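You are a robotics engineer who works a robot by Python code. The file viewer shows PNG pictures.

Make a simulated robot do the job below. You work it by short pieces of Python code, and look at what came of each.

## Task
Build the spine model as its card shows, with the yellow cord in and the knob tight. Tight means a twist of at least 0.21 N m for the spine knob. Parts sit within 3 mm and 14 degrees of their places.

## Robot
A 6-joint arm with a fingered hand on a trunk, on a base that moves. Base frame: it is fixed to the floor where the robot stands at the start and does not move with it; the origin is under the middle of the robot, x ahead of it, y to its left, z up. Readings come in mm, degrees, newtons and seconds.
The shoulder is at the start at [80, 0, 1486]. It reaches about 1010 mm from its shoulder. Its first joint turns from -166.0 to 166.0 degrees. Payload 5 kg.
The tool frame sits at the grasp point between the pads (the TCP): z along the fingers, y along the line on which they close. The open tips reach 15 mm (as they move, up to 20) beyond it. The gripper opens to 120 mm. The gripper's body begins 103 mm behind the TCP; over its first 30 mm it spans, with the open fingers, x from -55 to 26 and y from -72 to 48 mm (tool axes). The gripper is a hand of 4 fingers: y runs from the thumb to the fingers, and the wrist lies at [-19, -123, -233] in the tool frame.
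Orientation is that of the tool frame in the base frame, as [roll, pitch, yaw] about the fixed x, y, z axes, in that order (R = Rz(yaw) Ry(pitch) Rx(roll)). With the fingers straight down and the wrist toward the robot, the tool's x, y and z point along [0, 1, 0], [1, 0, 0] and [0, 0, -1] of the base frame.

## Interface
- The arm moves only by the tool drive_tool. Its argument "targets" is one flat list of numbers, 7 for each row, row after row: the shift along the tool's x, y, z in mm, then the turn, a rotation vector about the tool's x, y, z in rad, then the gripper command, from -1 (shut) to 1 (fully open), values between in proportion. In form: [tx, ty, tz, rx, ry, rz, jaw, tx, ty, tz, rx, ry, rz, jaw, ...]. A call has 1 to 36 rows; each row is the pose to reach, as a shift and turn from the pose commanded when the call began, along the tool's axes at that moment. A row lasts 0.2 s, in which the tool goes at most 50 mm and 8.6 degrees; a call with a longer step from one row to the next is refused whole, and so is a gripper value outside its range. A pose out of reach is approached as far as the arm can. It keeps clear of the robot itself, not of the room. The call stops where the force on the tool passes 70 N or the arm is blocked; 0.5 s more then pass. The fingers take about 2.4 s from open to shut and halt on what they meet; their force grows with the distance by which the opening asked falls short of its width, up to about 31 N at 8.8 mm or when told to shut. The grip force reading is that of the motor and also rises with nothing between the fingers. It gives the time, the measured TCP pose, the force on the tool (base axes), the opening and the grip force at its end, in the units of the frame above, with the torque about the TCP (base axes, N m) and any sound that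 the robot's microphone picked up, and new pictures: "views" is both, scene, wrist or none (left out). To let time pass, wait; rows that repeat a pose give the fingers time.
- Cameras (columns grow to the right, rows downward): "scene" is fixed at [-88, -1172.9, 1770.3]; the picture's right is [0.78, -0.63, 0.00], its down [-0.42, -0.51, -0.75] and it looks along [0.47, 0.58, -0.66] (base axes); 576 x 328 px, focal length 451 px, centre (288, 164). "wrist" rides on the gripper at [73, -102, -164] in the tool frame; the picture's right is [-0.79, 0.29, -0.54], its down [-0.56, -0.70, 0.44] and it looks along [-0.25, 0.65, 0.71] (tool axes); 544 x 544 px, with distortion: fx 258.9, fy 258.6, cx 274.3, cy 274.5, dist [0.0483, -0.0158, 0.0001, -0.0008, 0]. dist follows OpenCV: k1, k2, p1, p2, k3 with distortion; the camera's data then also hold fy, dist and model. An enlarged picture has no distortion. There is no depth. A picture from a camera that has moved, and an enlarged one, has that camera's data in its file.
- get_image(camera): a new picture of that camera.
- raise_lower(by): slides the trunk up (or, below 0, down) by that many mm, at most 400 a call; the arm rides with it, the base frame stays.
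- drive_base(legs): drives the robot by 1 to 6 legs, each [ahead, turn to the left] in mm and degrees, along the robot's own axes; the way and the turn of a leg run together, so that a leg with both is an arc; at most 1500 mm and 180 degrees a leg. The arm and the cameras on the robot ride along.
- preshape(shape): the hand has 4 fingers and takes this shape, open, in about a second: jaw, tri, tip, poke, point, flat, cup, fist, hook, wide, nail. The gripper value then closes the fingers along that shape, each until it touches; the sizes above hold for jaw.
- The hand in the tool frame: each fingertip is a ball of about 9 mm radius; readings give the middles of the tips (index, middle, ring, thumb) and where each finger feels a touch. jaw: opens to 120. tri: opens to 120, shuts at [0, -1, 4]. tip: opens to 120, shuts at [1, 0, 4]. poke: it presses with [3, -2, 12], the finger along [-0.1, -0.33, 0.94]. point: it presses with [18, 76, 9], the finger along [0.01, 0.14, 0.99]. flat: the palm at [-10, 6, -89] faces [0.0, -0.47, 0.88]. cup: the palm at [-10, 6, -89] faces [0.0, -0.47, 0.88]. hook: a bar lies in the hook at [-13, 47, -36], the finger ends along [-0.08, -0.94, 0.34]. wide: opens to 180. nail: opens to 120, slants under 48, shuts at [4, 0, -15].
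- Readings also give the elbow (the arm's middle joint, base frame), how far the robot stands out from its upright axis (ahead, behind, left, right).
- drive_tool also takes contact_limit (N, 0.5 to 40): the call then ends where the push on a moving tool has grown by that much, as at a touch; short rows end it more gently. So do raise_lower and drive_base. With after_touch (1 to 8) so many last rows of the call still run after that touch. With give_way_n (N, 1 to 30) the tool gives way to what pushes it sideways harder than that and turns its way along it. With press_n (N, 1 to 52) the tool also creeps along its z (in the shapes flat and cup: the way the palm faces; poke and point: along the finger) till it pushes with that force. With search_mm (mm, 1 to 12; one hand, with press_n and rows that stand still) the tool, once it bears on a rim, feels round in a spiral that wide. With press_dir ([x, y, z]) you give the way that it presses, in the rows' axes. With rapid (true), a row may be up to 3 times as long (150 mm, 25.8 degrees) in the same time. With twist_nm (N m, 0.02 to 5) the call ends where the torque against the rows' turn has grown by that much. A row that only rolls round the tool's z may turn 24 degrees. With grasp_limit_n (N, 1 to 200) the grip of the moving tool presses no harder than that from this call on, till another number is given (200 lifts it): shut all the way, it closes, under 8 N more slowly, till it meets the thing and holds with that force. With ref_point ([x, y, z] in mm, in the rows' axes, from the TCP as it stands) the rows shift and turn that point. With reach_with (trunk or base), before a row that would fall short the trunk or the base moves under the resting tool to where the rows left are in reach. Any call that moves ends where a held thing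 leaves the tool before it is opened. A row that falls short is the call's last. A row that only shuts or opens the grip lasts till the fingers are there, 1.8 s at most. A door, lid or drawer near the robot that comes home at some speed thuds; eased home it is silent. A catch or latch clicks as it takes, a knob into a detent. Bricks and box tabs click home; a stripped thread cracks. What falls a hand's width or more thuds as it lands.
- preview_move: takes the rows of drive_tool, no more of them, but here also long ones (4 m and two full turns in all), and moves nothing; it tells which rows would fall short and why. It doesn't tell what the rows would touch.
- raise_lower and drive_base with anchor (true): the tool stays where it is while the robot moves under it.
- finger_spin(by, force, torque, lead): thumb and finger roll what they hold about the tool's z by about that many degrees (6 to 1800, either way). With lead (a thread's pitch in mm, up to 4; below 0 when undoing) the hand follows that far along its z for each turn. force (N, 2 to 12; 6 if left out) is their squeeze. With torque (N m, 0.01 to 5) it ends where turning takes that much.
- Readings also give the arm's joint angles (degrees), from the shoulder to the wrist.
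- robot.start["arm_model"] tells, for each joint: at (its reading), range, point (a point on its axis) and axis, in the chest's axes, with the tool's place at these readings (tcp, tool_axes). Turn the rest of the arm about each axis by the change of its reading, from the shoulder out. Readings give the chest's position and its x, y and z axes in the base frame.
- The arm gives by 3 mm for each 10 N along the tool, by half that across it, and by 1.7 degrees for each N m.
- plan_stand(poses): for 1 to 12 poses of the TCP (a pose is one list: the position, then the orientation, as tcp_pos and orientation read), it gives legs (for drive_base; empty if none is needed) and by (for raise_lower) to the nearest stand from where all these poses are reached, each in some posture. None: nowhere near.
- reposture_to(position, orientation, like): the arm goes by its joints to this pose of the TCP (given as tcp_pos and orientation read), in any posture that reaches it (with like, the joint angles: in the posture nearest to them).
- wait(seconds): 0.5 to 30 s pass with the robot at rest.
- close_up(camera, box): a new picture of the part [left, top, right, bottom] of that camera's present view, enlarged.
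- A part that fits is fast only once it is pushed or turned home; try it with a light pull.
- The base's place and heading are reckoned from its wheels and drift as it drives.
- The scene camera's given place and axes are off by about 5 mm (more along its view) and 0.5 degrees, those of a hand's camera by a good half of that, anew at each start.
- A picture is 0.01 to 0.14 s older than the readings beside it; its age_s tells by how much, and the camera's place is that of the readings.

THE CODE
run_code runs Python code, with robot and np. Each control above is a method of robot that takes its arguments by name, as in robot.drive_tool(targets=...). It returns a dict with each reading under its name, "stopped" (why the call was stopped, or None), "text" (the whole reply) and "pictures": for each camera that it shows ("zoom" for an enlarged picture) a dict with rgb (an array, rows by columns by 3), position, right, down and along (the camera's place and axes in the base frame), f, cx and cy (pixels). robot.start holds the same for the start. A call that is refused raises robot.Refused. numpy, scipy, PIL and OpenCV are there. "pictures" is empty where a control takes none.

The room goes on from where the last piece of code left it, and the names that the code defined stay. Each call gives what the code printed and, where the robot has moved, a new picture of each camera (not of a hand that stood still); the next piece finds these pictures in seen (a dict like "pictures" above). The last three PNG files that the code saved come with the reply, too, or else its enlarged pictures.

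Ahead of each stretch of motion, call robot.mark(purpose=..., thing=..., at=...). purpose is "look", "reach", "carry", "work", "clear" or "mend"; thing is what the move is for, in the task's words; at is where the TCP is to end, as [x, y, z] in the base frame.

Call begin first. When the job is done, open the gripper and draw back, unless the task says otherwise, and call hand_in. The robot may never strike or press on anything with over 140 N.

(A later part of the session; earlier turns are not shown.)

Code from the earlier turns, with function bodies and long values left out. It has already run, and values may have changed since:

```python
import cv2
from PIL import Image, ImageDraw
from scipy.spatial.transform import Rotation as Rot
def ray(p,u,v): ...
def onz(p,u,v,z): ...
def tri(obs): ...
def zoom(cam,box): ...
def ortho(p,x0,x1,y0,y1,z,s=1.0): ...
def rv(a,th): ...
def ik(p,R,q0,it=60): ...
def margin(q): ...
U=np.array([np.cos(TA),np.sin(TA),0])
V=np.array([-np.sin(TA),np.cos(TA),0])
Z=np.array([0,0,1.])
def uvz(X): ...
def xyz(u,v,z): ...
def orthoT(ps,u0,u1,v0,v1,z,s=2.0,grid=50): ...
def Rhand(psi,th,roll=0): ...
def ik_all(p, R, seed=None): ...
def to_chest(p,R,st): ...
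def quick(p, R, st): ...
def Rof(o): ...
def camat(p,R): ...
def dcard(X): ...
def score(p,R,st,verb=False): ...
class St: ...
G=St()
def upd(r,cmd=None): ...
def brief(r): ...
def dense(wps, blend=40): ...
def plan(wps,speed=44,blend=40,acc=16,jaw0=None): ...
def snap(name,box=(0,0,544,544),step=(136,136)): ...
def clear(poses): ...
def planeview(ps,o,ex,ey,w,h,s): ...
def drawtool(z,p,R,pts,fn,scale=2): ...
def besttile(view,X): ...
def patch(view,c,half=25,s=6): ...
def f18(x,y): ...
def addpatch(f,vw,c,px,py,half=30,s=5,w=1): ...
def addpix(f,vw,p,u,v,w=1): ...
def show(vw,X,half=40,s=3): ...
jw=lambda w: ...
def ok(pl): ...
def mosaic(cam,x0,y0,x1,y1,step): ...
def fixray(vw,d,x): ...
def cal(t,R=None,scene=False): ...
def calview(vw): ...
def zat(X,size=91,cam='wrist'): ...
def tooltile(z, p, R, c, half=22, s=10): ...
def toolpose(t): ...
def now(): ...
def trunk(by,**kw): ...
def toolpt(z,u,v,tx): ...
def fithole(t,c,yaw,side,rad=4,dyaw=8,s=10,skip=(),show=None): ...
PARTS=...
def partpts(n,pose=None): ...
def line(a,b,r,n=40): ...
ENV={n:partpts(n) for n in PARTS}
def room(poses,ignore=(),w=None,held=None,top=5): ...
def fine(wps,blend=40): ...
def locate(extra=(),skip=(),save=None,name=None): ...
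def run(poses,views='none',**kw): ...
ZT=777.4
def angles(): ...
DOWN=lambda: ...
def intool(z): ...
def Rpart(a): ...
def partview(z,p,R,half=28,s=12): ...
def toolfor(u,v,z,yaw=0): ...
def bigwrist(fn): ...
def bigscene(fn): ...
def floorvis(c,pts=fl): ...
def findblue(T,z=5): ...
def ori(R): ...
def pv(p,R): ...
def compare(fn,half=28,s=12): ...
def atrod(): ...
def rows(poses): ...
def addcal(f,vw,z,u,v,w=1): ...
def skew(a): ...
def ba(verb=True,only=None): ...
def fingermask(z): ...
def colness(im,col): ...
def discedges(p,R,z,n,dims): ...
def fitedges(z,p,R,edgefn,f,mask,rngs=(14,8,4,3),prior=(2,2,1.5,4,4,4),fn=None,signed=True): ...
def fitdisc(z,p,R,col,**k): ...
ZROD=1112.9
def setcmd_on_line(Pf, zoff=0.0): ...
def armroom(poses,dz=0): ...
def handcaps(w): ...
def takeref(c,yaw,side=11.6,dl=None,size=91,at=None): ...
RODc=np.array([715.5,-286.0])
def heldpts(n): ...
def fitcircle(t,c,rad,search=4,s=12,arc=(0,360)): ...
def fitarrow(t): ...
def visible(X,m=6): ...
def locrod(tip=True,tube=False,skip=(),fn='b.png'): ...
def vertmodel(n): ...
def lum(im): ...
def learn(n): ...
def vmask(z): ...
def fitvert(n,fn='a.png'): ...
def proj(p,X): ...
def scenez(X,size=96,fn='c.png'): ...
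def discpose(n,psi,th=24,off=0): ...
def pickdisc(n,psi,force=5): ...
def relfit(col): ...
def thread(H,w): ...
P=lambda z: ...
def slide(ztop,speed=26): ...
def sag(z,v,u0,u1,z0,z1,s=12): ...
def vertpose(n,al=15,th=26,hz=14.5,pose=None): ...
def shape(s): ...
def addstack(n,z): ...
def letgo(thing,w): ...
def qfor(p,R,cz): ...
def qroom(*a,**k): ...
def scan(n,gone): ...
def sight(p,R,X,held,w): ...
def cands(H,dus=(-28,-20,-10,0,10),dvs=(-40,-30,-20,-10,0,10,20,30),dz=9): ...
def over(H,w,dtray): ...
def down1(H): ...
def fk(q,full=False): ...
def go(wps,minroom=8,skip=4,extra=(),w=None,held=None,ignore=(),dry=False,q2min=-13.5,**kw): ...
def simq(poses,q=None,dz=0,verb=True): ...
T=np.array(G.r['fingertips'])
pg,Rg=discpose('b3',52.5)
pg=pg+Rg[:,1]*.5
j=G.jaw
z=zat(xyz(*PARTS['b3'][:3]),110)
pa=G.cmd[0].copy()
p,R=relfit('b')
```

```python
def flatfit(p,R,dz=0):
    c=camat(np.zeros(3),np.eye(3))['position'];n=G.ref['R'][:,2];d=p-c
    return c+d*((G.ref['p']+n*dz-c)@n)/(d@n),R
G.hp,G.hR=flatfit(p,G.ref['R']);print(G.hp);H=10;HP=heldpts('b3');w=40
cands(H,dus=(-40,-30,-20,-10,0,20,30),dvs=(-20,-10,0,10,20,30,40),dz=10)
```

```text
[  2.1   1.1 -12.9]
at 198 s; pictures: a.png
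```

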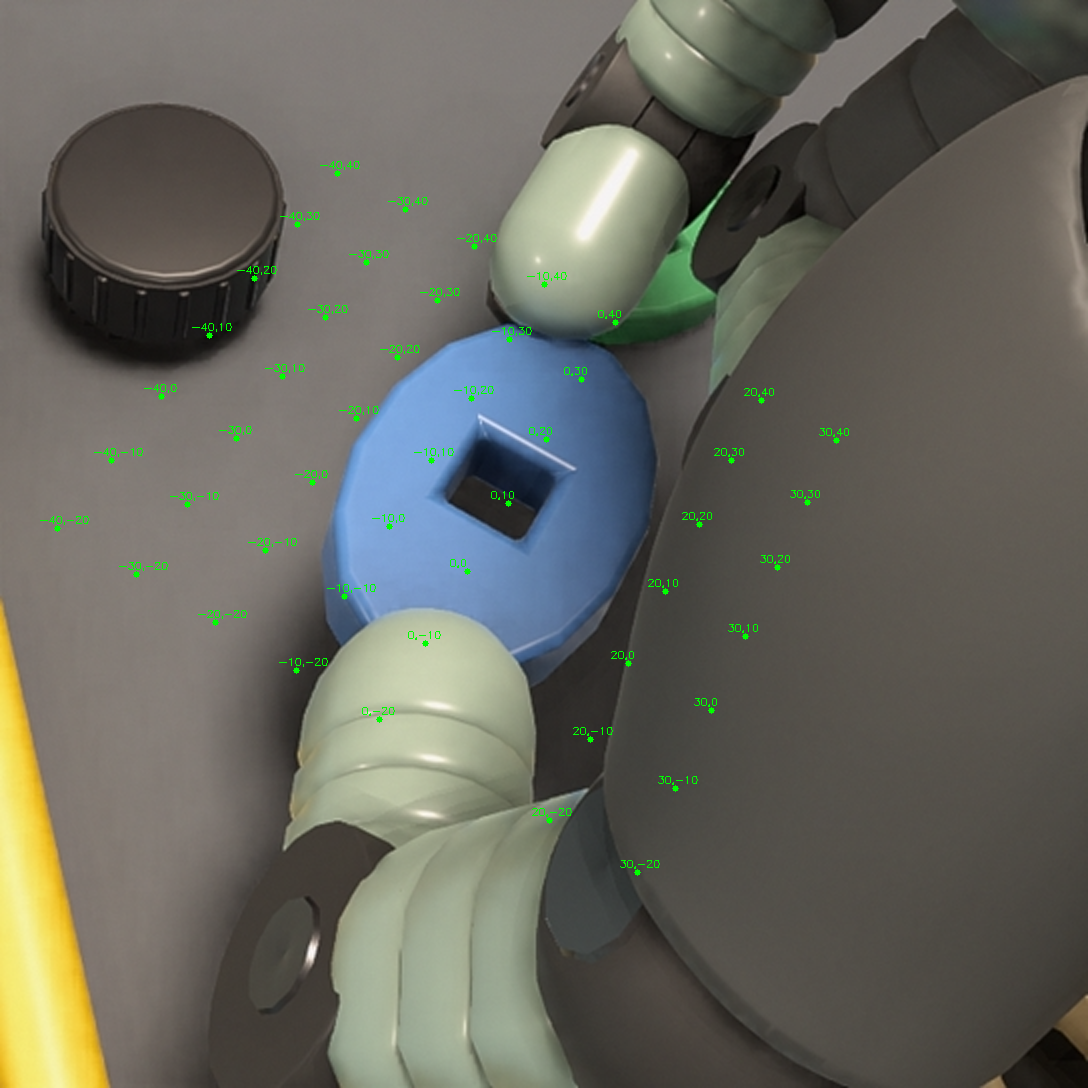

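```python
pv_,Rv=toolfor(RODc[0]-25,RODc[1]+14,ZROD+H+11);print(uvz(pv_))
wps=[(xyz(756,200,880),Rhand(49,24),-1,50),(xyz(735,-60,1085),Rhand(26,24),-1,80),(xyz(686,-205,1126),Rhand(13,24),-1,40),(pv_,Rv,-1)]
if go(wps,held=HP,w=w,minroom=8,speed=40,acc=9): atrod();p,R=relfit('b');print(p,flatfit(p,R)[0],np.degrees(Rot.from_matrix(G.ref['R'].T@R).as_rotvec()));locrod(fn='c.png')
```

```text
[ 693.6 -270.3 1121.3]
rows 20 ikerr 0.0 maxstep 6.6 min [-27.3  -4.6   0.   73.9 -34.6 -90.4  50.7] max [ 32.2   6.8   0.  129.3 -12.7 -46.   90.6] end [ 32.2   6.8   0.  123.  -12.7 -88.2  50.7]
arm room [('L3', (160, 0)), ('cord', (176, 0)), ('rim', (179, 0))]
room [('rod', (16.4, 'held', 49)), ('T11', (54.5, 'held', 0)), ('cord', (57.3, 'thumb', 0)), ('knob', (61.0, 'held', 0)), ('g2', (62.3, 'index', 0))]
t 202.8 uvz [ 696.  -271.6 1120.5] ori [-179.9, -23.9, -9.6] F [-0.5, -1.0, -0.5] T [0.04, -0.02, -0.02] w 37.4 gf 5.0 q [32.1, 7.3, 0.0, 122.6, -12.7, -88.3, 50.8] stopped None
    fingertips: [[2.4, 27.6, -15.0], [-11.4, -3.1, -66.6], [-32.9, -6.6, -76.5], [2.7, -28.9, -16.4]]
    touch: [[-0.7, 21.2, -10.3], -, -, [0.0, -22.5, -6.6]]
    joints allow a turn about the tool's z of: [40.0, -140.0]
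index normal down deg 40.6 len 8.5 contact rel tcp [ -0.8 -21.7   9.1]
thumb normal down deg 56.9 len 12.0 contact rel tcp [-6.8 21.6  6.1]
cmd [ 693.6 -270.3 1121.3] read [ 696.  -271.6 1120.5] cam [ 696.1 -271.5 1122.6] rot cam-cmd [0.04, 0.05, 0.04]
pred tip px [444.9 488.3]
  fit shift [-0.07, 1.63, -0.86] turn [-4.4, -1.2, -0.5] n 93 med px 0.21
[  2.   -0.5 -12. ] [  2.4  -1.  -12.8] [-4.4 -1.1 -2.7]
cmd [ 693.6 -270.3 1121.3] read [ 696.  -271.6 1120.5] cam [ 696.1 -271.5 1122.6] rot cam-cmd [0.04, 0.05, 0.04]
delta [0.1 0.5 0.1] world tool [ 696.2 -271.  1122.7] minus cmd [ 2.6 -0.7  1.4] [('L1', 0.02, np.float64(-90.0))]
ROD delta [ 0.1  0.5 -0.4] world tool [ 696.2 -270.9 1122.2] minus cmd [ 2.6 -0.6  0.9] [('L1', 0.19), ('arrow', 0.11), ('tip', 0.01)]
at 203 s; pictures: scene, wrist, a.png, b.png, c.png
```

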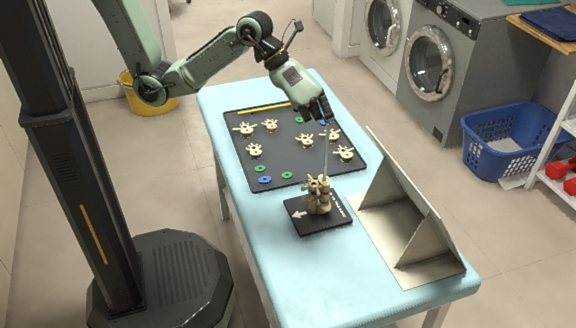

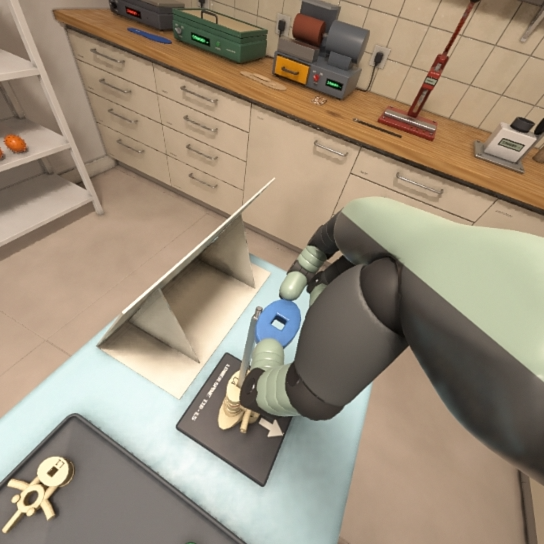

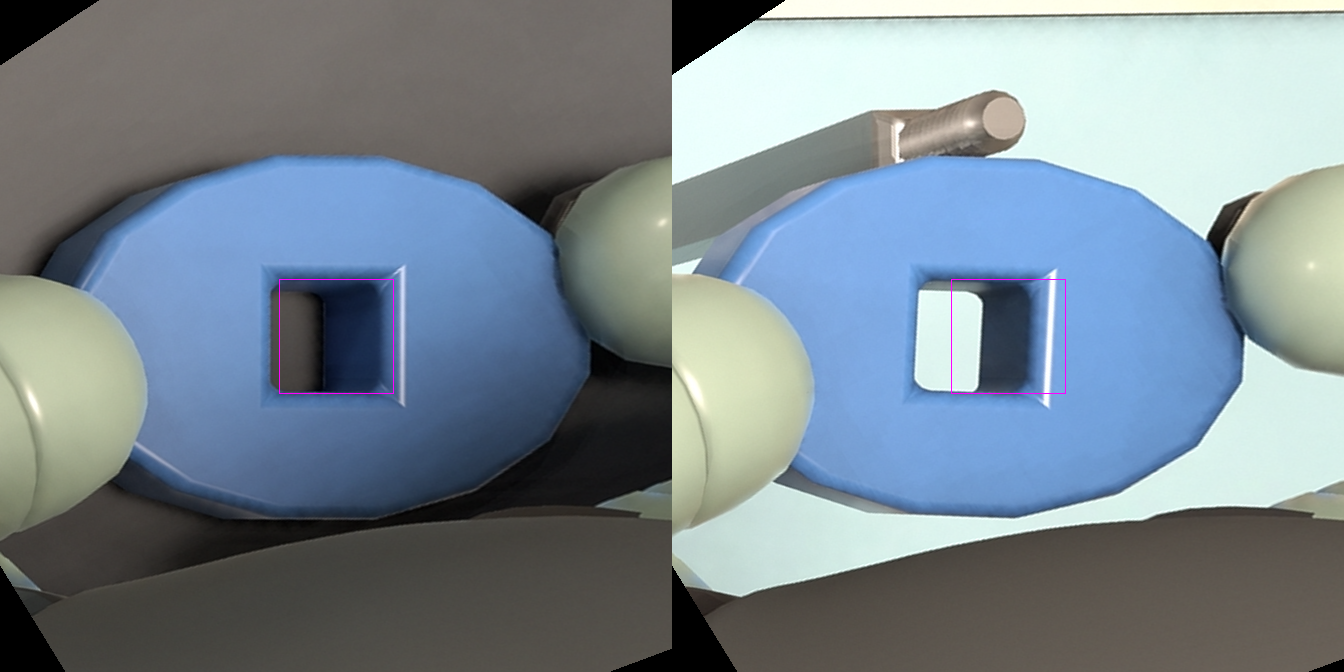

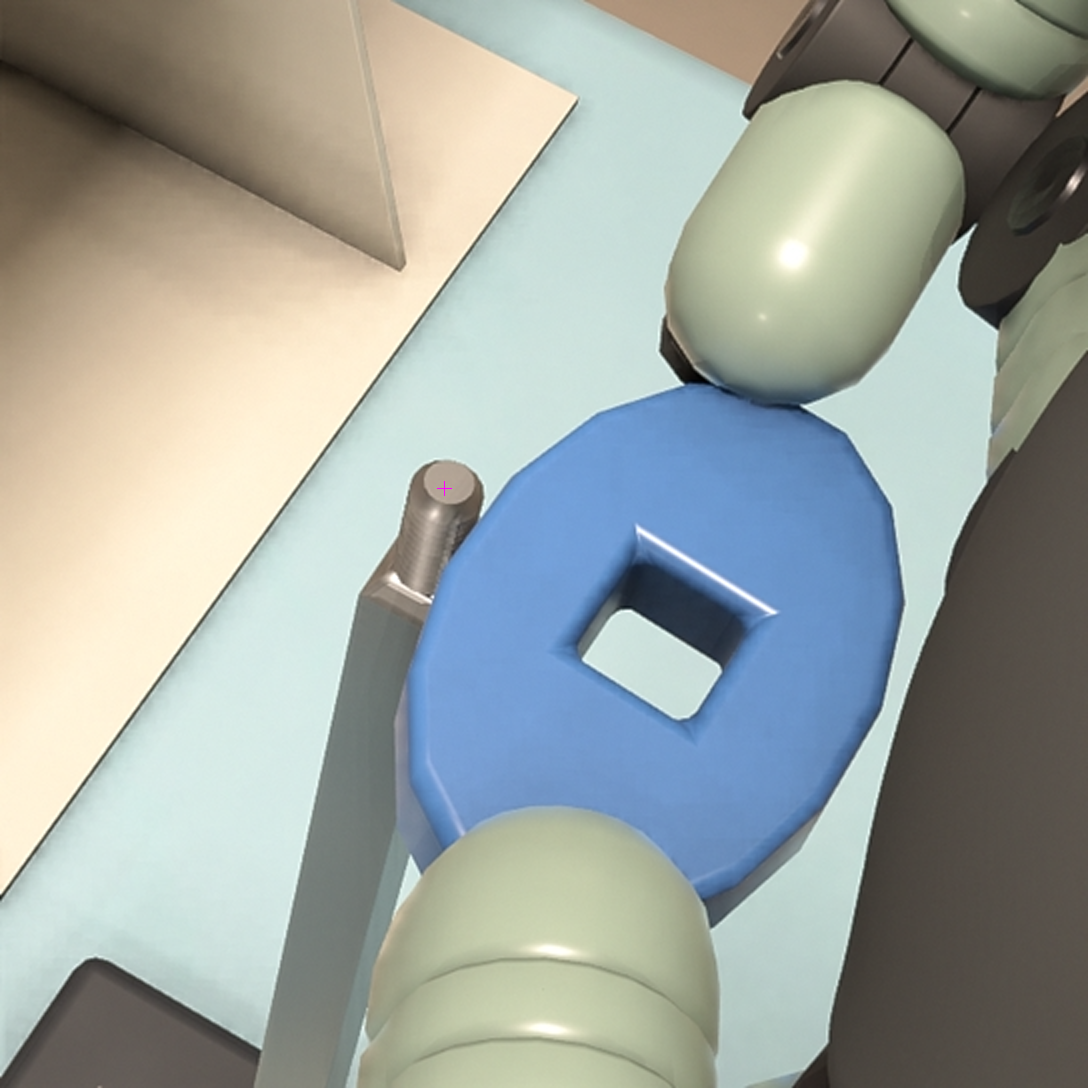

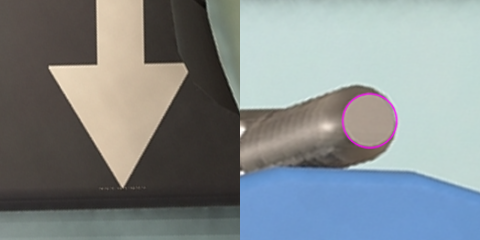

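```python
def discfit(col,k=1.):
    p,R=relfit(col);pa_,Ra=G.ref['fit'];rvv=Rot.from_matrix(Ra.T@R).as_rotvec()*np.array([k,k,1])
    G.hp=G.ref['p']+(p-pa_);G.hR=G.ref['R']@Rot.from_rotvec(rvv).as_matrix();print('in hand',G.hp,'turn',np.degrees(rvv))
discfit('b',.8);G.off=np.array([0,0.])
e=over(H,w,np.zeros(3));angles();compare('a.png');hp0=G.hp.copy();hR0=G.hR.copy();discfit('b',.8);print('moved',G.hp-hp0)
if e is not False and np.hypot(*e[:2])<1.3 and np.linalg.norm(G.hp-hp0)<1.2: down1(H)
```

```text
fit shift [-0.07, 1.63, -0.86] turn [-4.4, -1.2, -0.5] n 93 med px 0.21
in hand [  1.8  -0.2 -12.1] turn [-3.5 -0.9 -0.5]
tilt of hand 23.7
room [('rod', (11.0, 'middle', 1))]
t 204.0 uvz [ 717.9 -283.4 1112.3] ori [-176.1, -23.4, -10.8] F [-0.1, -0.6, -0.5] T [-0.02, 0.02, -0.01] w 37.4 gf 4.5 q [33.2, 11.6, 0.0, 116.5, -10.1, -89.5, 50.7] stopped None
    fingertips: [[2.4, 27.6, -15.0], [-11.4, -3.1, -66.6], [-32.9, -6.6, -76.5], [2.7, -28.9, -16.4]]
    touch: [[-1.5, 21.6, -10.0], -, -, [0.4, -22.5, -7.6]]
    joints allow a turn about the tool's z of: [40.0, -150.0]
cmd [ 718.5 -284.9 1114.6] read [ 717.9 -283.4 1112.3] cam [ 718.8 -284.  1113.7] rot cam-cmd [0.03, 0.41, -0.09]
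delta [-0.5 -0.7 -0.3] world tool [ 718.3 -284.8 1113.4] minus cmd [-0.2  0.2 -1.2] [('L1', 0.04, np.float64(-90.0))]
hole bottom minus tip [-0.2  0.2  2.3] part rot [ 0.   0.4 -0.1]
index normal down deg 41.2 len 8.7 contact rel tcp [ -1.  -22.7   7.2]
thumb normal down deg 57.4 len 11.1 contact rel tcp [-6.8 21.1  8.5]
cmd [ 718.5 -284.9 1114.6] read [ 717.9 -283.4 1112.3] cam [ 718.8 -284.  1113.7] rot cam-cmd [0.03, 0.41, -0.09]
  fit shift [-0.06, 1.58, -0.94] turn [-4.4, -1.2, -0.5] n 95 med px 0.22
in hand [  1.8  -0.2 -12. ] turn [-3.5 -1.  -0.5]
moved [-0.   0.1  0.1]
t 206.2 uvz [ 716.6 -284.5 1075.3] ori [-176.2, -23.3, -10.9] F [0.1, 0.1, -0.4] T [0.02, 0.0, 0.04] w 36.2 gf 2.9 q [33.4, 9.0, 0.0, 113.1, -10.1, -83.4, 51.7] stopped None
    fingertips: [[2.4, 27.6, -15.0], [-10.9, -4.2, -63.4], [-33.0, -7.6, -72.6], [2.7, -28.9, -16.4]]
    touch: [[-0.1, 21.0, -9.0], -, -, [0.2, -21.4, -6.1]]
    joints allow a turn about the tool's z of: [50.0, -160.0]
index normal down deg 41.1 len 9.3 contact rel tcp [  0.5 -21.8   6.9]
thumb normal down deg 57.0 len 13.0 contact rel tcp [-6.2 20.2  7. ]
cmd [ 718.5 -284.9 1076.3] read [ 716.6 -284.5 1075.3] cam [ 718.4 -285.4 1075.1] rot cam-cmd [-0.09, 0.32, 0.01]
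at 206 s; pictures: scene, wrist, a.png
```

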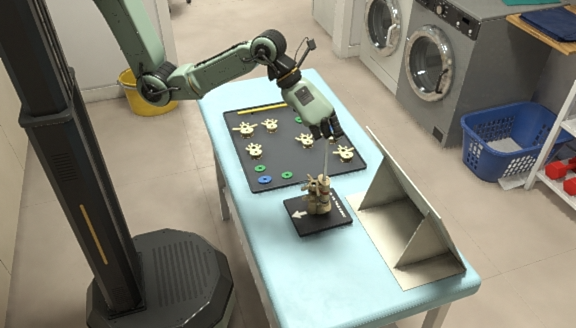

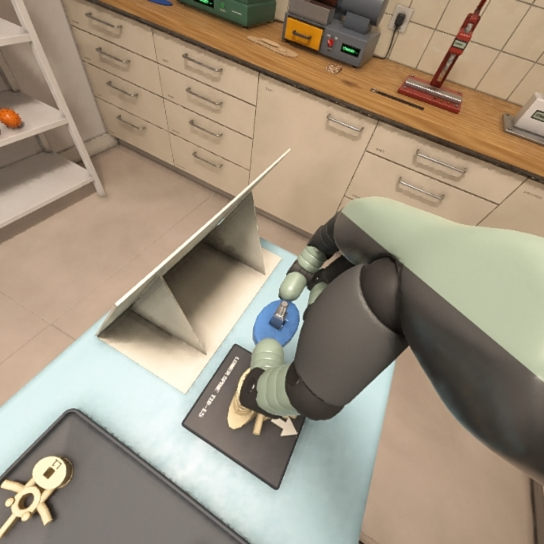

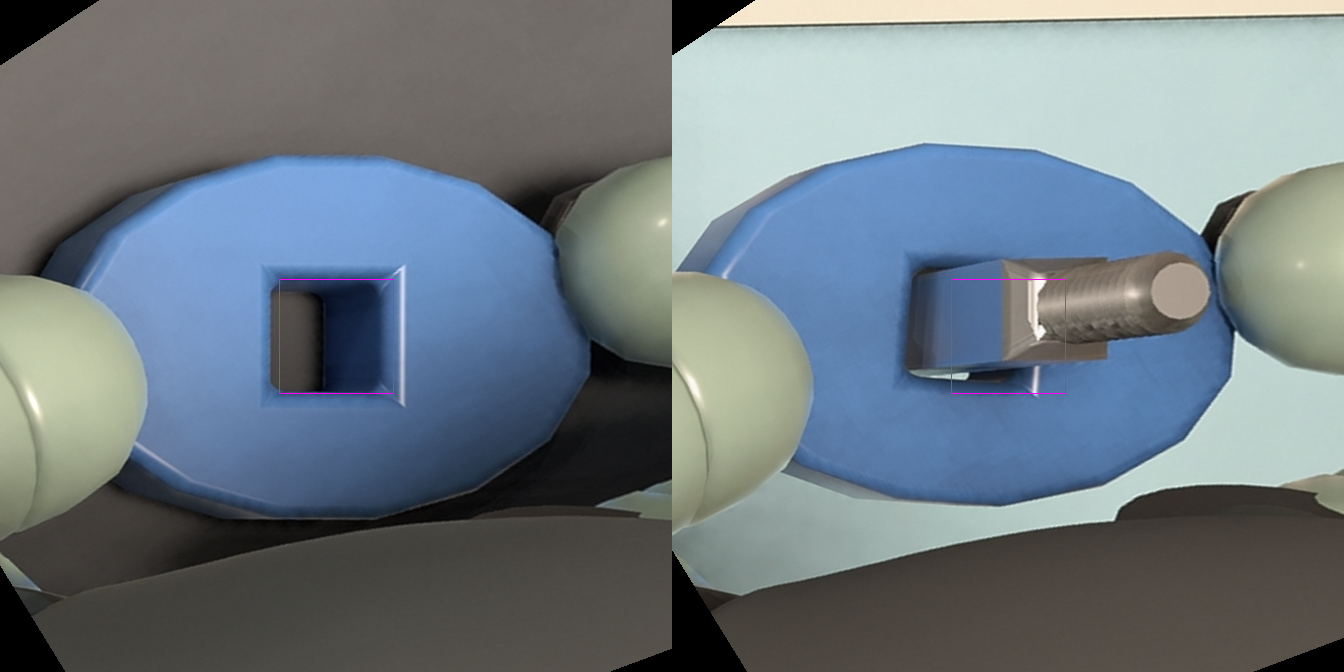

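```python
G.off=np.array([.9,.3]);zt=914.4
pl=plan([P(zt+7)],speed=26,acc=8)+[P(zt+4),P(zt+2.5),P(zt+2)];simq(pl);room([P(zt)],w=38,top=3)
if ok(pl): slide(zt);scenez(xyz(*RODc,900),64)
```

```text
rows 12 ikerr 0.0 maxstep 4.0 min [ 33.3   4.4   0.   89.3 -12.  -82.2  52. ] max [ 33.4   8.7   0.  112.2  -9.9 -55.5  57.5] end [ 33.3   4.4   0.   89.3 -12.  -55.5  57.5]
room [('stack', (2.8, 'index', 0)), ('rod', (10.0, 'middle', 0)), ('card', (106.7, 'index', 0))]
t 208.6 uvz [ 717.8 -284.1  904. ] ori [-176.3, -23.6, -10.8] F [-1.0, -0.7, 3.4] T [-0.02, 0.0, 0.01] w 36.4 gf 5.2 q [33.2, 4.4, 0.0, 89.2, -12.3, -55.4, 57.7] stopped None
    fingertips: [[2.4, 27.6, -15.0], [-11.0, -3.9, -66.9], [-32.6, -5.3, -75.4], [2.7, -28.9, -16.4]]
    touch: [[-0.3, 20.5, -10.0], -, -, [0.2, -21.8, -7.1]]
    joints allow a turn about the tool's z of: [140.0, -160.0]
index normal down deg 35.1 len 9.1 contact rel tcp [ -0.2 -21.4   7.8]
thumb normal down deg 56.1 len 12.0 contact rel tcp [-6.7 20.5  7.9]
cmd [ 719.4 -284.6  904.7] read [ 717.8 -284.1  904. ] cam [ 719.4 -285.7  905.3] rot cam-cmd [-0.19, 0.16, 0.02]
top [ 716.4 -286.8  917. ]
at 209 s; pictures: scene, wrist, a.png, c.png
```

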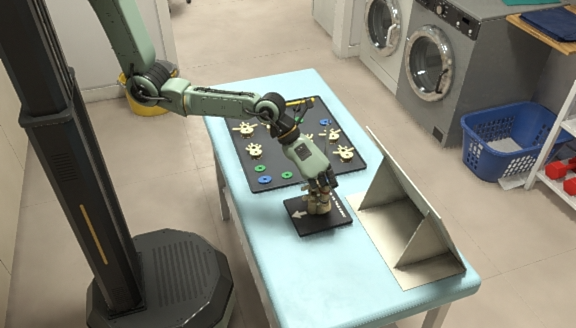

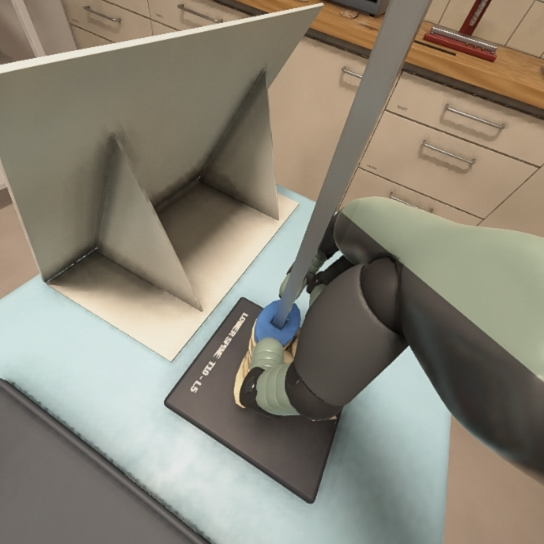

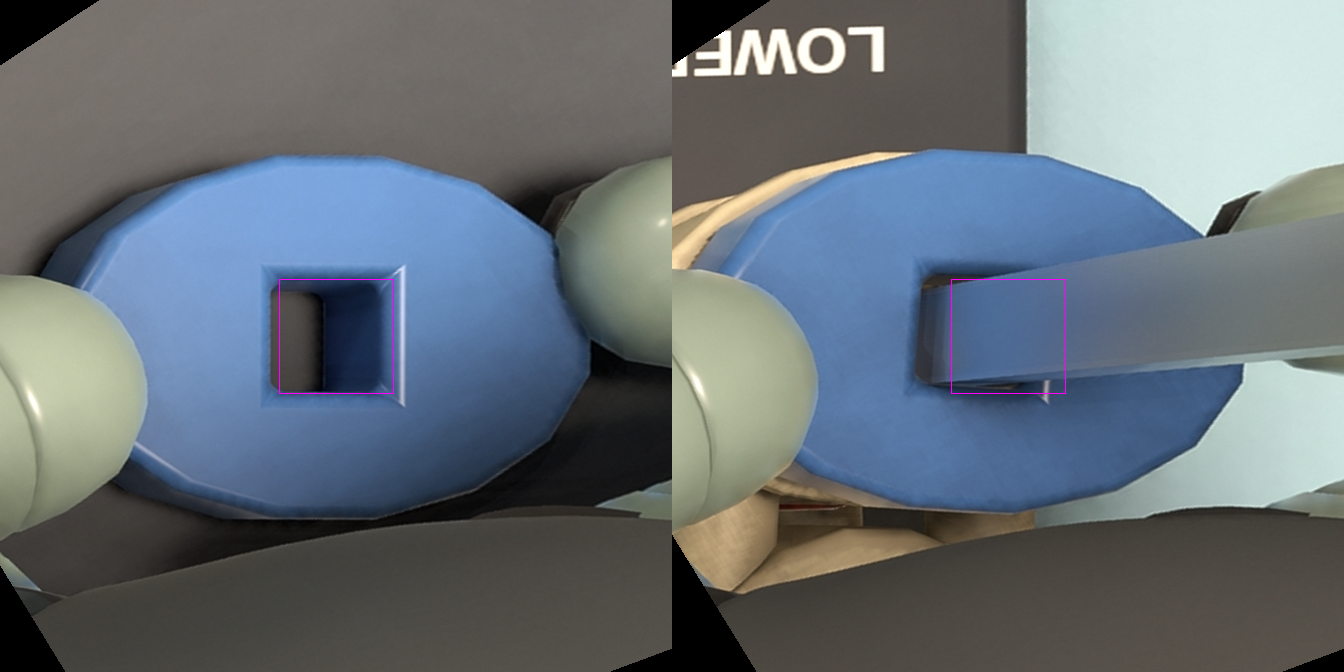

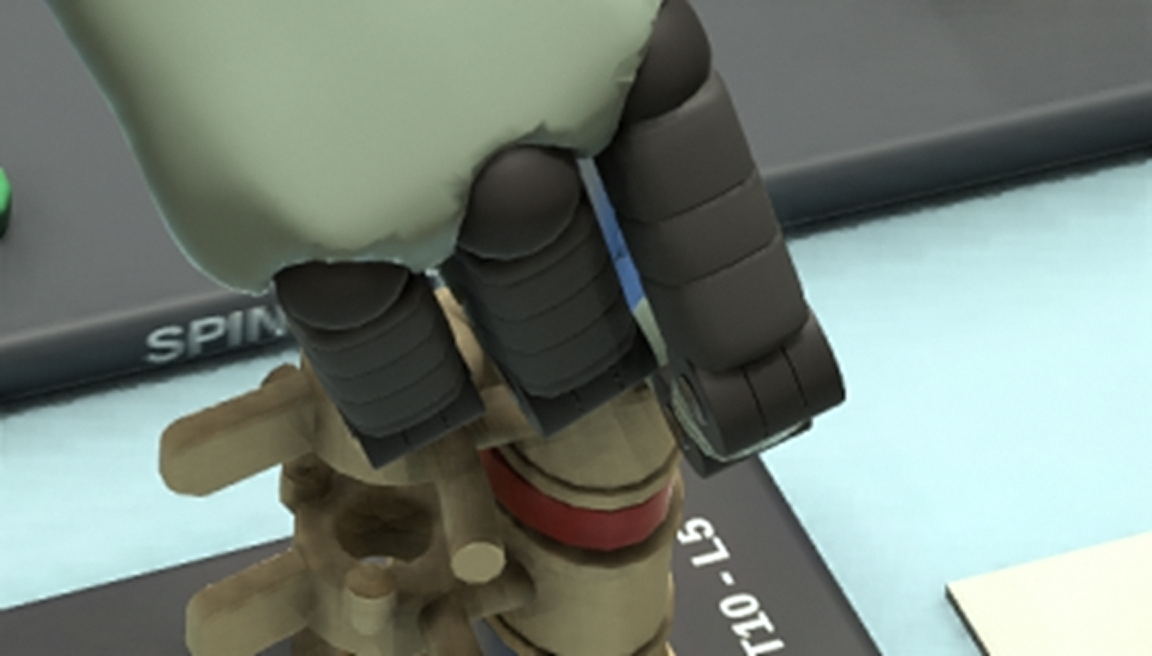

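```python
robot.mark(purpose='clear',thing='blue disc',at=list(G.cmd[0]-U*40+Z*35))
pa,Ra=G.cmd;run([(pa+Z*1,Ra,jw(49))]*2,grasp_limit_n=200);addstack('b3',914.4)
pg,Rg,wg=vertpose('L3');print(uvz(pg),wg,qfor(pg,Rg,G.cp[2]),qfor(pg+Z*43,Rg,G.cp[2]))
wps=[(pa-U*8+Z*20,Ra,jw(49),12),(xyz(668,-280,945),Rhand(11,24),jw(52),25),(xyz(668,-170,930),Rhand(11,25),jw(80),50),(xyz(672,20,870),Rhand(13,26),1,60),(pg+Z*52+U*8-V*10,Rg,1,20),(pg+Z*36,Rg,1)]
robot.mark(purpose='reach',thing='vertebra L3',at=list(pg))
go(wps,minroom=3,dry=True)
```

```text
t 210.6 uvz [ 717.8 -283.3  904. ] ori [-176.2, -23.3, -10.8] F [-0.1, -0.1, 0.7] T [0.02, -0.01, 0.01] w 49.0 gf 0.1 q [33.1, 4.2, 0.0, 89.4, -12.3, -55.6, 57.7] stopped None
    fingertips: [[2.1, 34.8, -13.6], [-11.2, -3.3, -55.9], [-32.6, -7.4, -66.0], [2.8, -35.2, -15.3]]
    joints allow a turn about the tool's z of: [140.0, -170.0]
[591.1 156.1 795.5] 60.90294707541825 [-47.3  -8.7   0.   82.5 -45.  -79.7 141.9] [-47.3 -10.8   0.   91.9 -44.3 -85.  136.6]
rows 16 ikerr 0.0001 maxstep 8.3 min [-47.3 -13.4   0.   90.5 -44.5 -84.3  54.5] max [ 35.    4.    0.  107.5 -11.2 -57.2 137.5] end [-47.3 -10.5   0.   90.5 -44.4 -84.2 137.5]
arm room [('rod', (93, 0)), ('stack', (190, 0)), ('rim', (205, 15))]
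room [('rod', (18.1, 'index', 0)), ('stack', (20.7, 'index', 0)), ('T12', (29.5, 'index', 42)), ('L3', (35.0, 'thumb', 42)), ('rim', (41.9, 'thumb', 42))]
dry ok
at 211 s; pictures: scene, wrist
```

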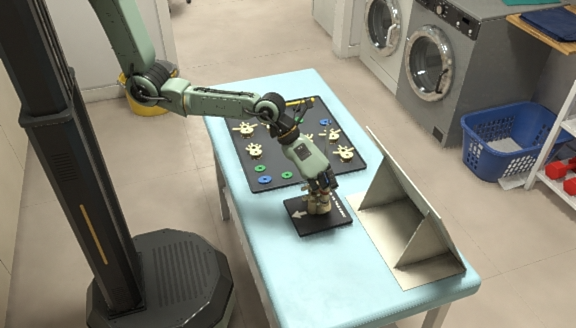

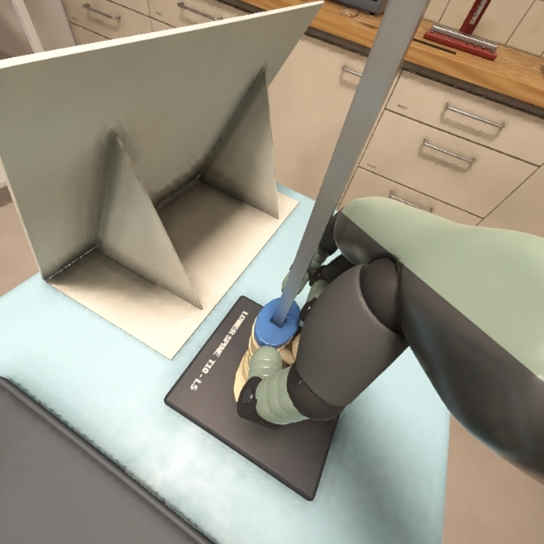

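```python
wps[2]=(xyz(674,-170,925),Rhand(11,25),jw(80),50);wps[3]=(xyz(690,30,865),Rhand(13,26),1,60)
if go(wps,minroom=3): shape('tip');locate(extra=('L3',),save='a.png');scenez(xyz(*RODc,890),64)
```

```text
rows 16 ikerr 0.0001 maxstep 8.3 min [-47.3 -11.7   0.   90.5 -44.5 -84.3  54.6] max [ 34.9   4.    0.  106.1 -11.2 -57.2 137.5] end [-47.3 -10.5   0.   90.5 -44.4 -84.2 137.5]
arm room [('rod', (94, 0)), ('stack', (191, 0)), ('L3', (201, 10))]
room [('rod', (18.0, 'index', 0)), ('stack', (18.7, 'index', 10)), ('T12', (29.5, 'index', 43)), ('L3', (35.0, 'thumb', 43)), ('rim', (41.9, 'thumb', 43))]
t 214.3 uvz [589.7 157.9 830.5] ori [179.8, -25.9, -5.2] F [-0.3, 0.1, 0.2] T [-0.01, 0.0, -0.02] w 111.1 gf 0.1 q [-47.9, -10.2, 0.0, 89.9, -44.4, -84.5, 137.9] stopped None
    fingertips: [[-0.1, 63.1, 5.2], [-11.2, -3.3, -55.9], [-32.6, -7.4, -66.0], [0.6, -68.8, 2.0]]
    joints allow a turn about the tool's z of: [60.0, -40.0]
cmd [591.1 156.1 831.5] read [589.5 157.8 830.3] cam [590.6 156.1 829.1] rot cam-cmd [0.01, 0.17, -0.11]
delta [0.5 1.6 1.5] world tool [591.  157.7 830.6] minus cmd [-0.   1.6 -0.9] [('L3', 0.6, np.float64(-90.8)), ('L2', 0.17, np.float64(-90.6)), ('T11', 0.43, np.float64(-90.0)), ('T10', 0.09, np.float64(-90.0)), ('b2', 0.69, np.float64(81.1)), ('g1', 0.45, np.float64(88.7)), ('g2', 0.75, np.float64(8.0))]
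at 230 s; pictures: scene, wrist, a.png, c.png
```

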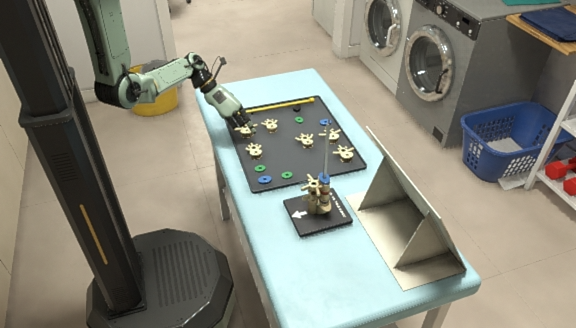

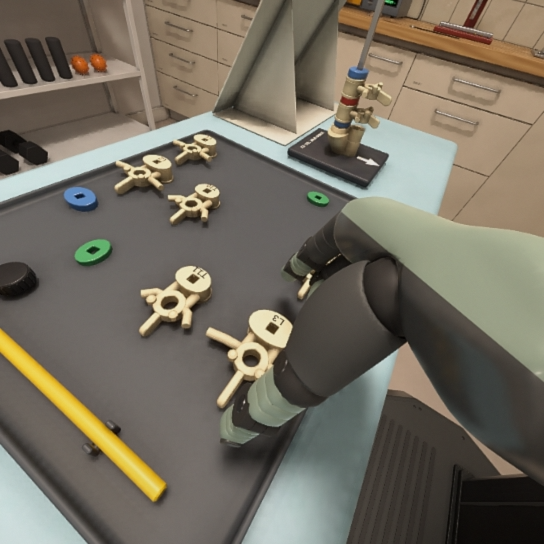

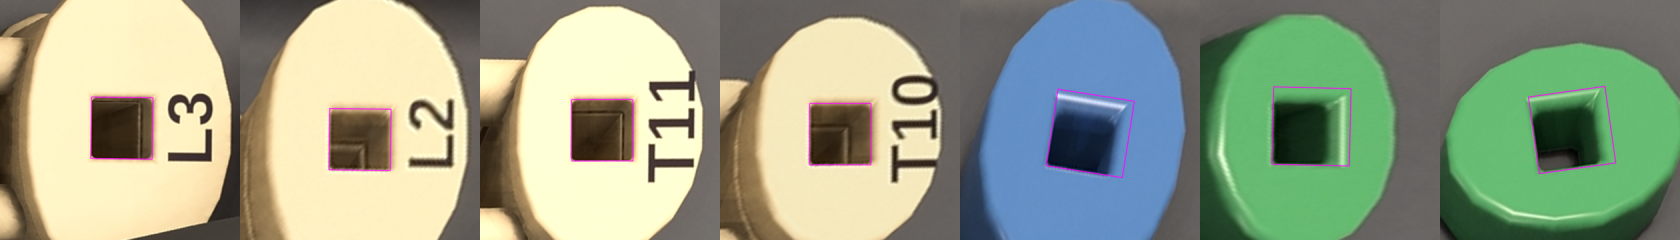

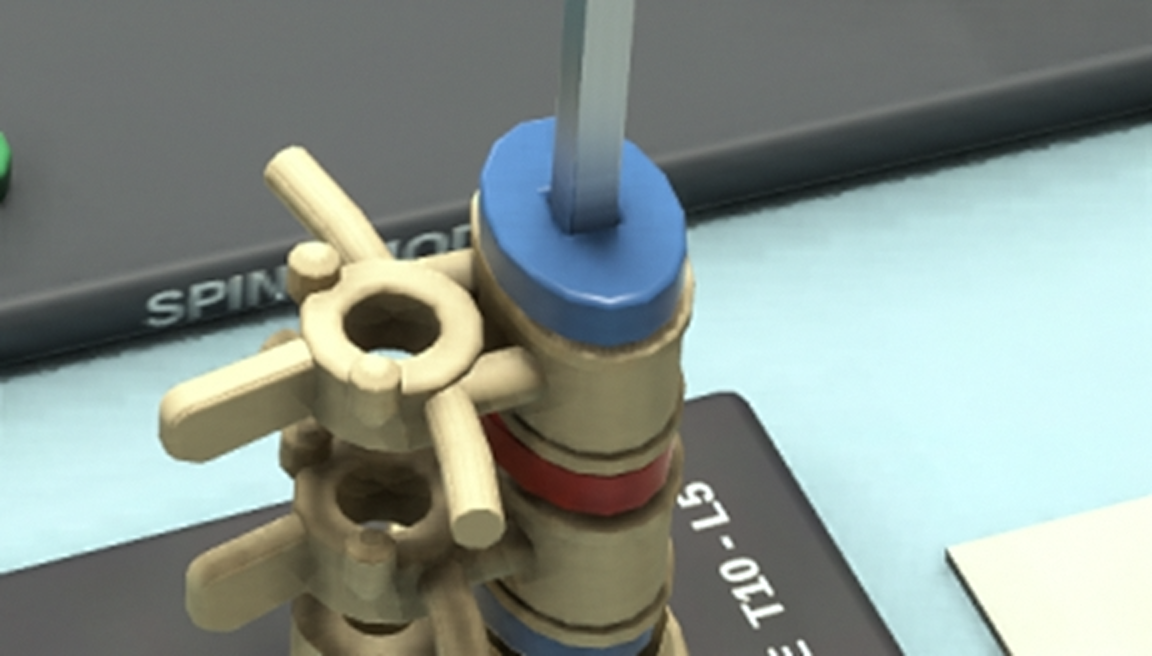

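```python
def pickvert(n,al=15,hz=14.5,shift=1.):
    G.cmd=(G.wp.copy(),G.cmd[1]);pg,Rg,wg=vertpose(n,al,hz=hz);pg=pg+Rg[:,1]*shift;h0=(G.cmd[0]-pg)[2];w0=(G.jaw+1)*60;w1=wg+11
    pl=[(pg+Z*h,Rg,jw(w1+(w0-w1)*k)) for h,k in ((h0*.85,.78),(h0*.66,.56),(h0*.46,.34),(h0*.28,.14),(h0*.13,0),(1,0),(-.5,0))]
    m=min(qroom([x],top=3)[0] for x in pl);print('room',m);room(pl[-1:],top=3)
    if m<1.5 or not ok(pl): return False
    robot.mark(purpose='reach',thing='vertebra '+n,at=list(pg));run(pl)
    run([(G.cmd[0],Rg,-1)]*2,grasp_limit_n=9);angles()
    locate(skip=(n,));takeref(PARTS[n][:3],-90,9.2);G.cmd=(G.wp.copy(),G.cmd[1]);ENV.pop(n);learn(n)
    Image.fromarray(cv2.resize(zat(G.tp+G.tR@(G.hp+G.hR@np.array([-18,0,-8])),130)['rgb'],None,fx=2,fy=2,interpolation=cv2.INTER_CUBIC)).save('a.png');return True
pickvert('L3')
```

```text
room 2.7
room [('L3', (2.9, 'thumb', 0)), ('rim', (16.1, 'ring', 0)), ('T12', (18.9, 'index', 0))]
t 233.6 uvz [588.1 153.7 794.3] ori [179.9, -25.8, -5.3] F [-0.5, -0.9, -0.3] T [0.0, 0.01, 0.0] w 71.1 gf 0.0 q [-47.6, -8.9, 0.0, 82.3, -44.9, -79.8, 142.1] stopped None
    fingertips: [[0.1, 43.3, 5.2], [-11.2, -3.3, -55.9], [-33.8, -9.0, -66.6], [-0.3, -45.9, 2.7]]
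    joints allow a turn about the tool's z of: [60.0, -40.0]
t 235.3 uvz [588.1 153.7 794. ] ori [179.9, -25.8, -5.3] F [0.2, -0.3, 0.1] T [-0.02, 0.02, -0.02] w 54.9 gf 8.7 q [-47.6, -8.9, 0.0, 82.2, -44.9, -79.8, 142.2] stopped None
    mean force: [-0.06, 0.02, -0.08]
    fingertips: [[0.2, 35.7, 4.9], [-11.8, -4.8, -65.0], [-32.6, -7.2, -73.7], [0.6, -38.4, 3.9]]
    touch: [[0.9, 30.0, 4.9], -, -, [1.0, -32.3, -0.9]]
    joints allow a turn about the tool's z of: [60.0, -40.0]
index normal down deg -3.0 len 5.7 contact rel tcp [ 10.6 -28.2  -4. ]
thumb normal down deg -35.4 len 7.8 contact rel tcp [-7.8 31.3  1.2]
cmd [591.3 155.1 795. ] read [588.1 153.7 794. ] cam [588.9 154.3 793.6] rot cam-cmd [-0.12, 0.17, -0.03]
delta [0.4 0.3 0.4] world tool [589.4 154.6 794. ] minus cmd [-2.  -0.6 -1. ] [('T11', 0.74, np.float64(-90.0)), ('T10', 0.08, np.float64(-89.5)), ('b2', 0.12, np.float64(81.5)), ('g2', 0.22, np.float64(8.0))]
ref [596.3 141.5 802.3] -89.0
in tool [ 6.6 14.4 -6. ]
at 235 s; pictures: scene, wrist, a.png
```

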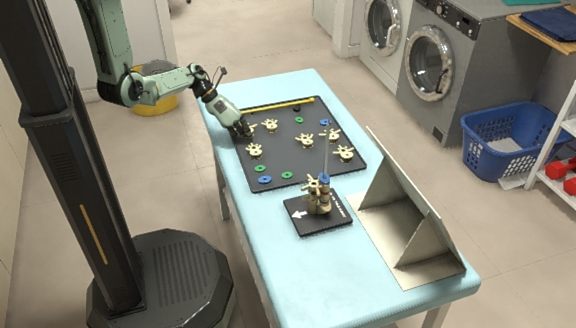

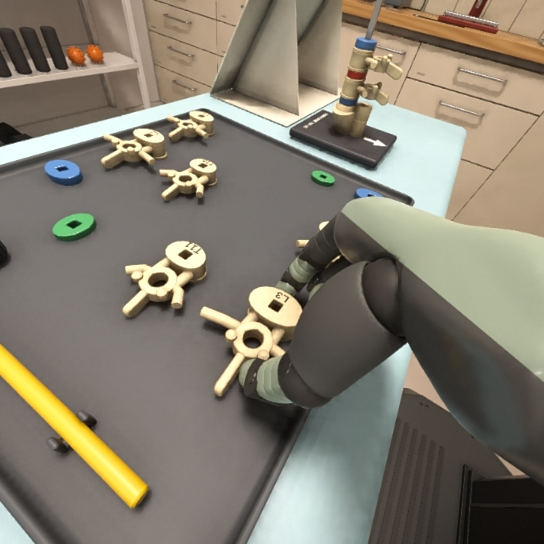

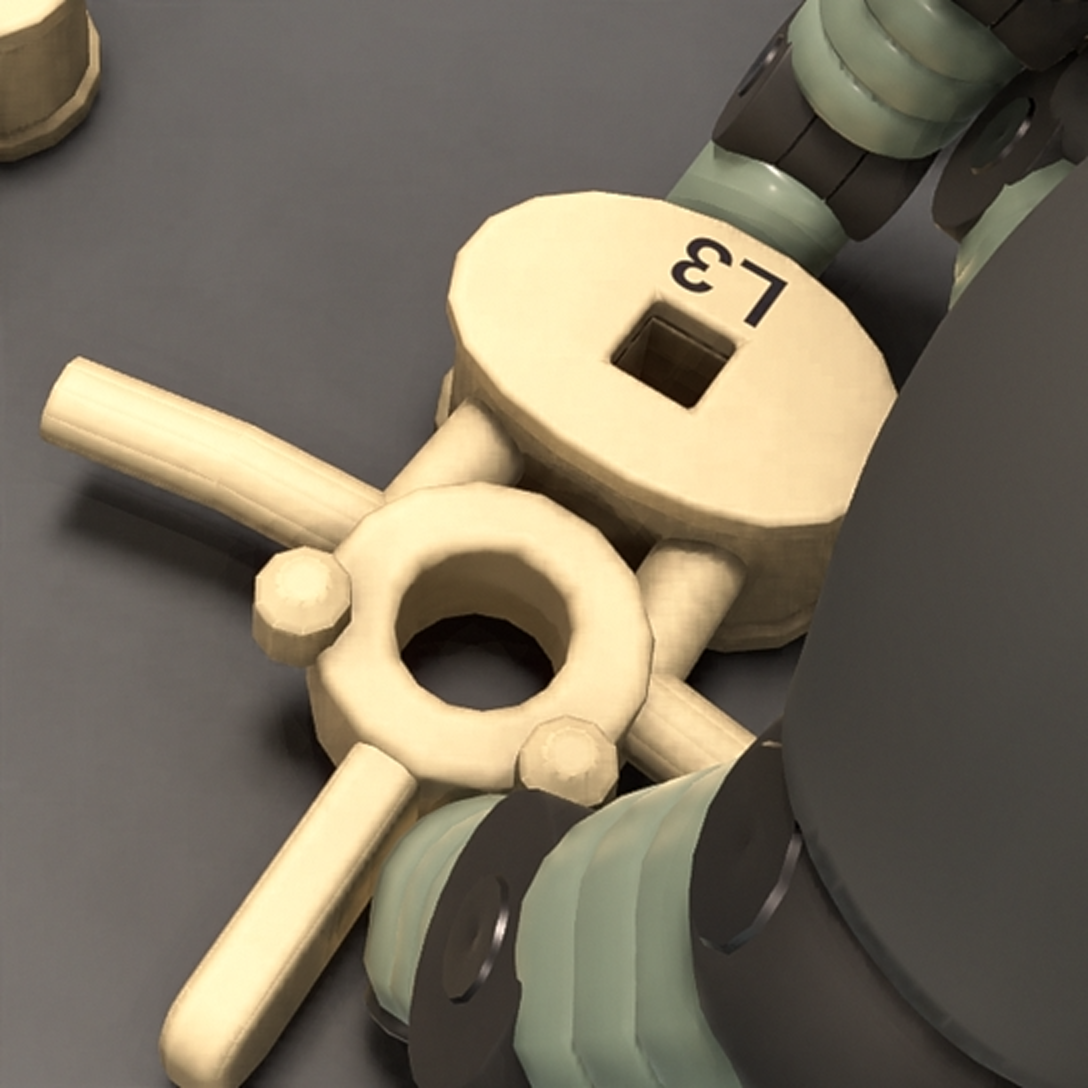

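```python
H=PARTS['L3'][2]-ZT;w=56;zt=914.4+H;robot.mark(purpose='carry',thing='vertebra L3',at=list(toolfor(*RODc,zt)[0]))
pa,Ra=G.cmd;run([(pa+Z*h+U*k,Ra,-1) for h,k in((6,0),(18,0),(32,2),(42,5))]);angles();compare('a.png');p,R=fitvert('L3','b.png');G.hp,G.hR=p,R;HP=heldpts('L3')
def carryplan(n,first,psi0=15):
    pv_,Rv=toolfor(RODc[0]-1,RODc[1]-31,ZROD+H+9)
    return first+[(xyz(668,-225,1142),Rhand(84,26),-1,45),(xyz(674,-308,1147),Rhand(98,26),-1,25),(pv_,Rv,-1)]
wps=carryplan('L3',[(xyz(690,90,900),Rhand(28,26),-1,60),(xyz(725,-70,1010),Rhand(56,26),-1,60)])
go(wps,held=HP,w=w,minroom=7,dry=True)
```

```text
t 236.5 uvz [595.  153.8 833.8] ori [180.0, -25.6, -5.2] F [-0.1, 0.3, -1.0] T [0.03, 0.0, 0.03] w 54.3 gf 8.9 q [-46.5, -10.2, 0.0, 90.8, -44.2, -84.1, 136.2] stopped None
    fingertips: [[0.2, 35.7, 4.9], [-10.7, -2.7, -69.7], [-33.1, -5.4, -77.3], [0.6, -38.4, 3.9]]
    touch: [[1.0, 29.9, 4.6], -, -, [1.8, -31.8, -1.3]]
    joints allow a turn about the tool's z of: [60.0, -30.0]
index normal down deg -6.0 len 5.9 contact rel tcp [ 10.6 -28.1  -3.7]
thumb normal down deg -37.9 len 8.5 contact rel tcp [-7.3 31.   2. ]
cmd [594.4 154.6 836. ] read [595.  153.8 833.8] cam [595.7 154.4 834. ] rot cam-cmd [-0.09, 0.31, 0.03]
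  fit shift [0.06, 0.2, -0.21] turn [-0.7, 0.2, 0.0] n 87 med px 0.1
rows 18 ikerr 0.0001 maxstep 19.8 min [ -44.7  -13.     0.    72.   -44.5 -112.2  -40.7] max [ 55.1  39.6   0.  116.7  48.8 -58.6 133.7] end [  53.8   39.6    0.    72.    48.2 -110.9  -40.7]
arm room [('rod', (184, 10)), ('rim', (210, 0)), ('cord', (226, 0))]
room [('rod', (9.9, 'held', 51)), ('T11', (43.5, 'held', 0)), ('T12', (54.4, 'held', 0)), ('rim', (67.6, 'held', 0)), ('cord', (84.7, 'held', 0))]
dry ok
at 237 s; pictures: scene, wrist, a.png, b.png
```

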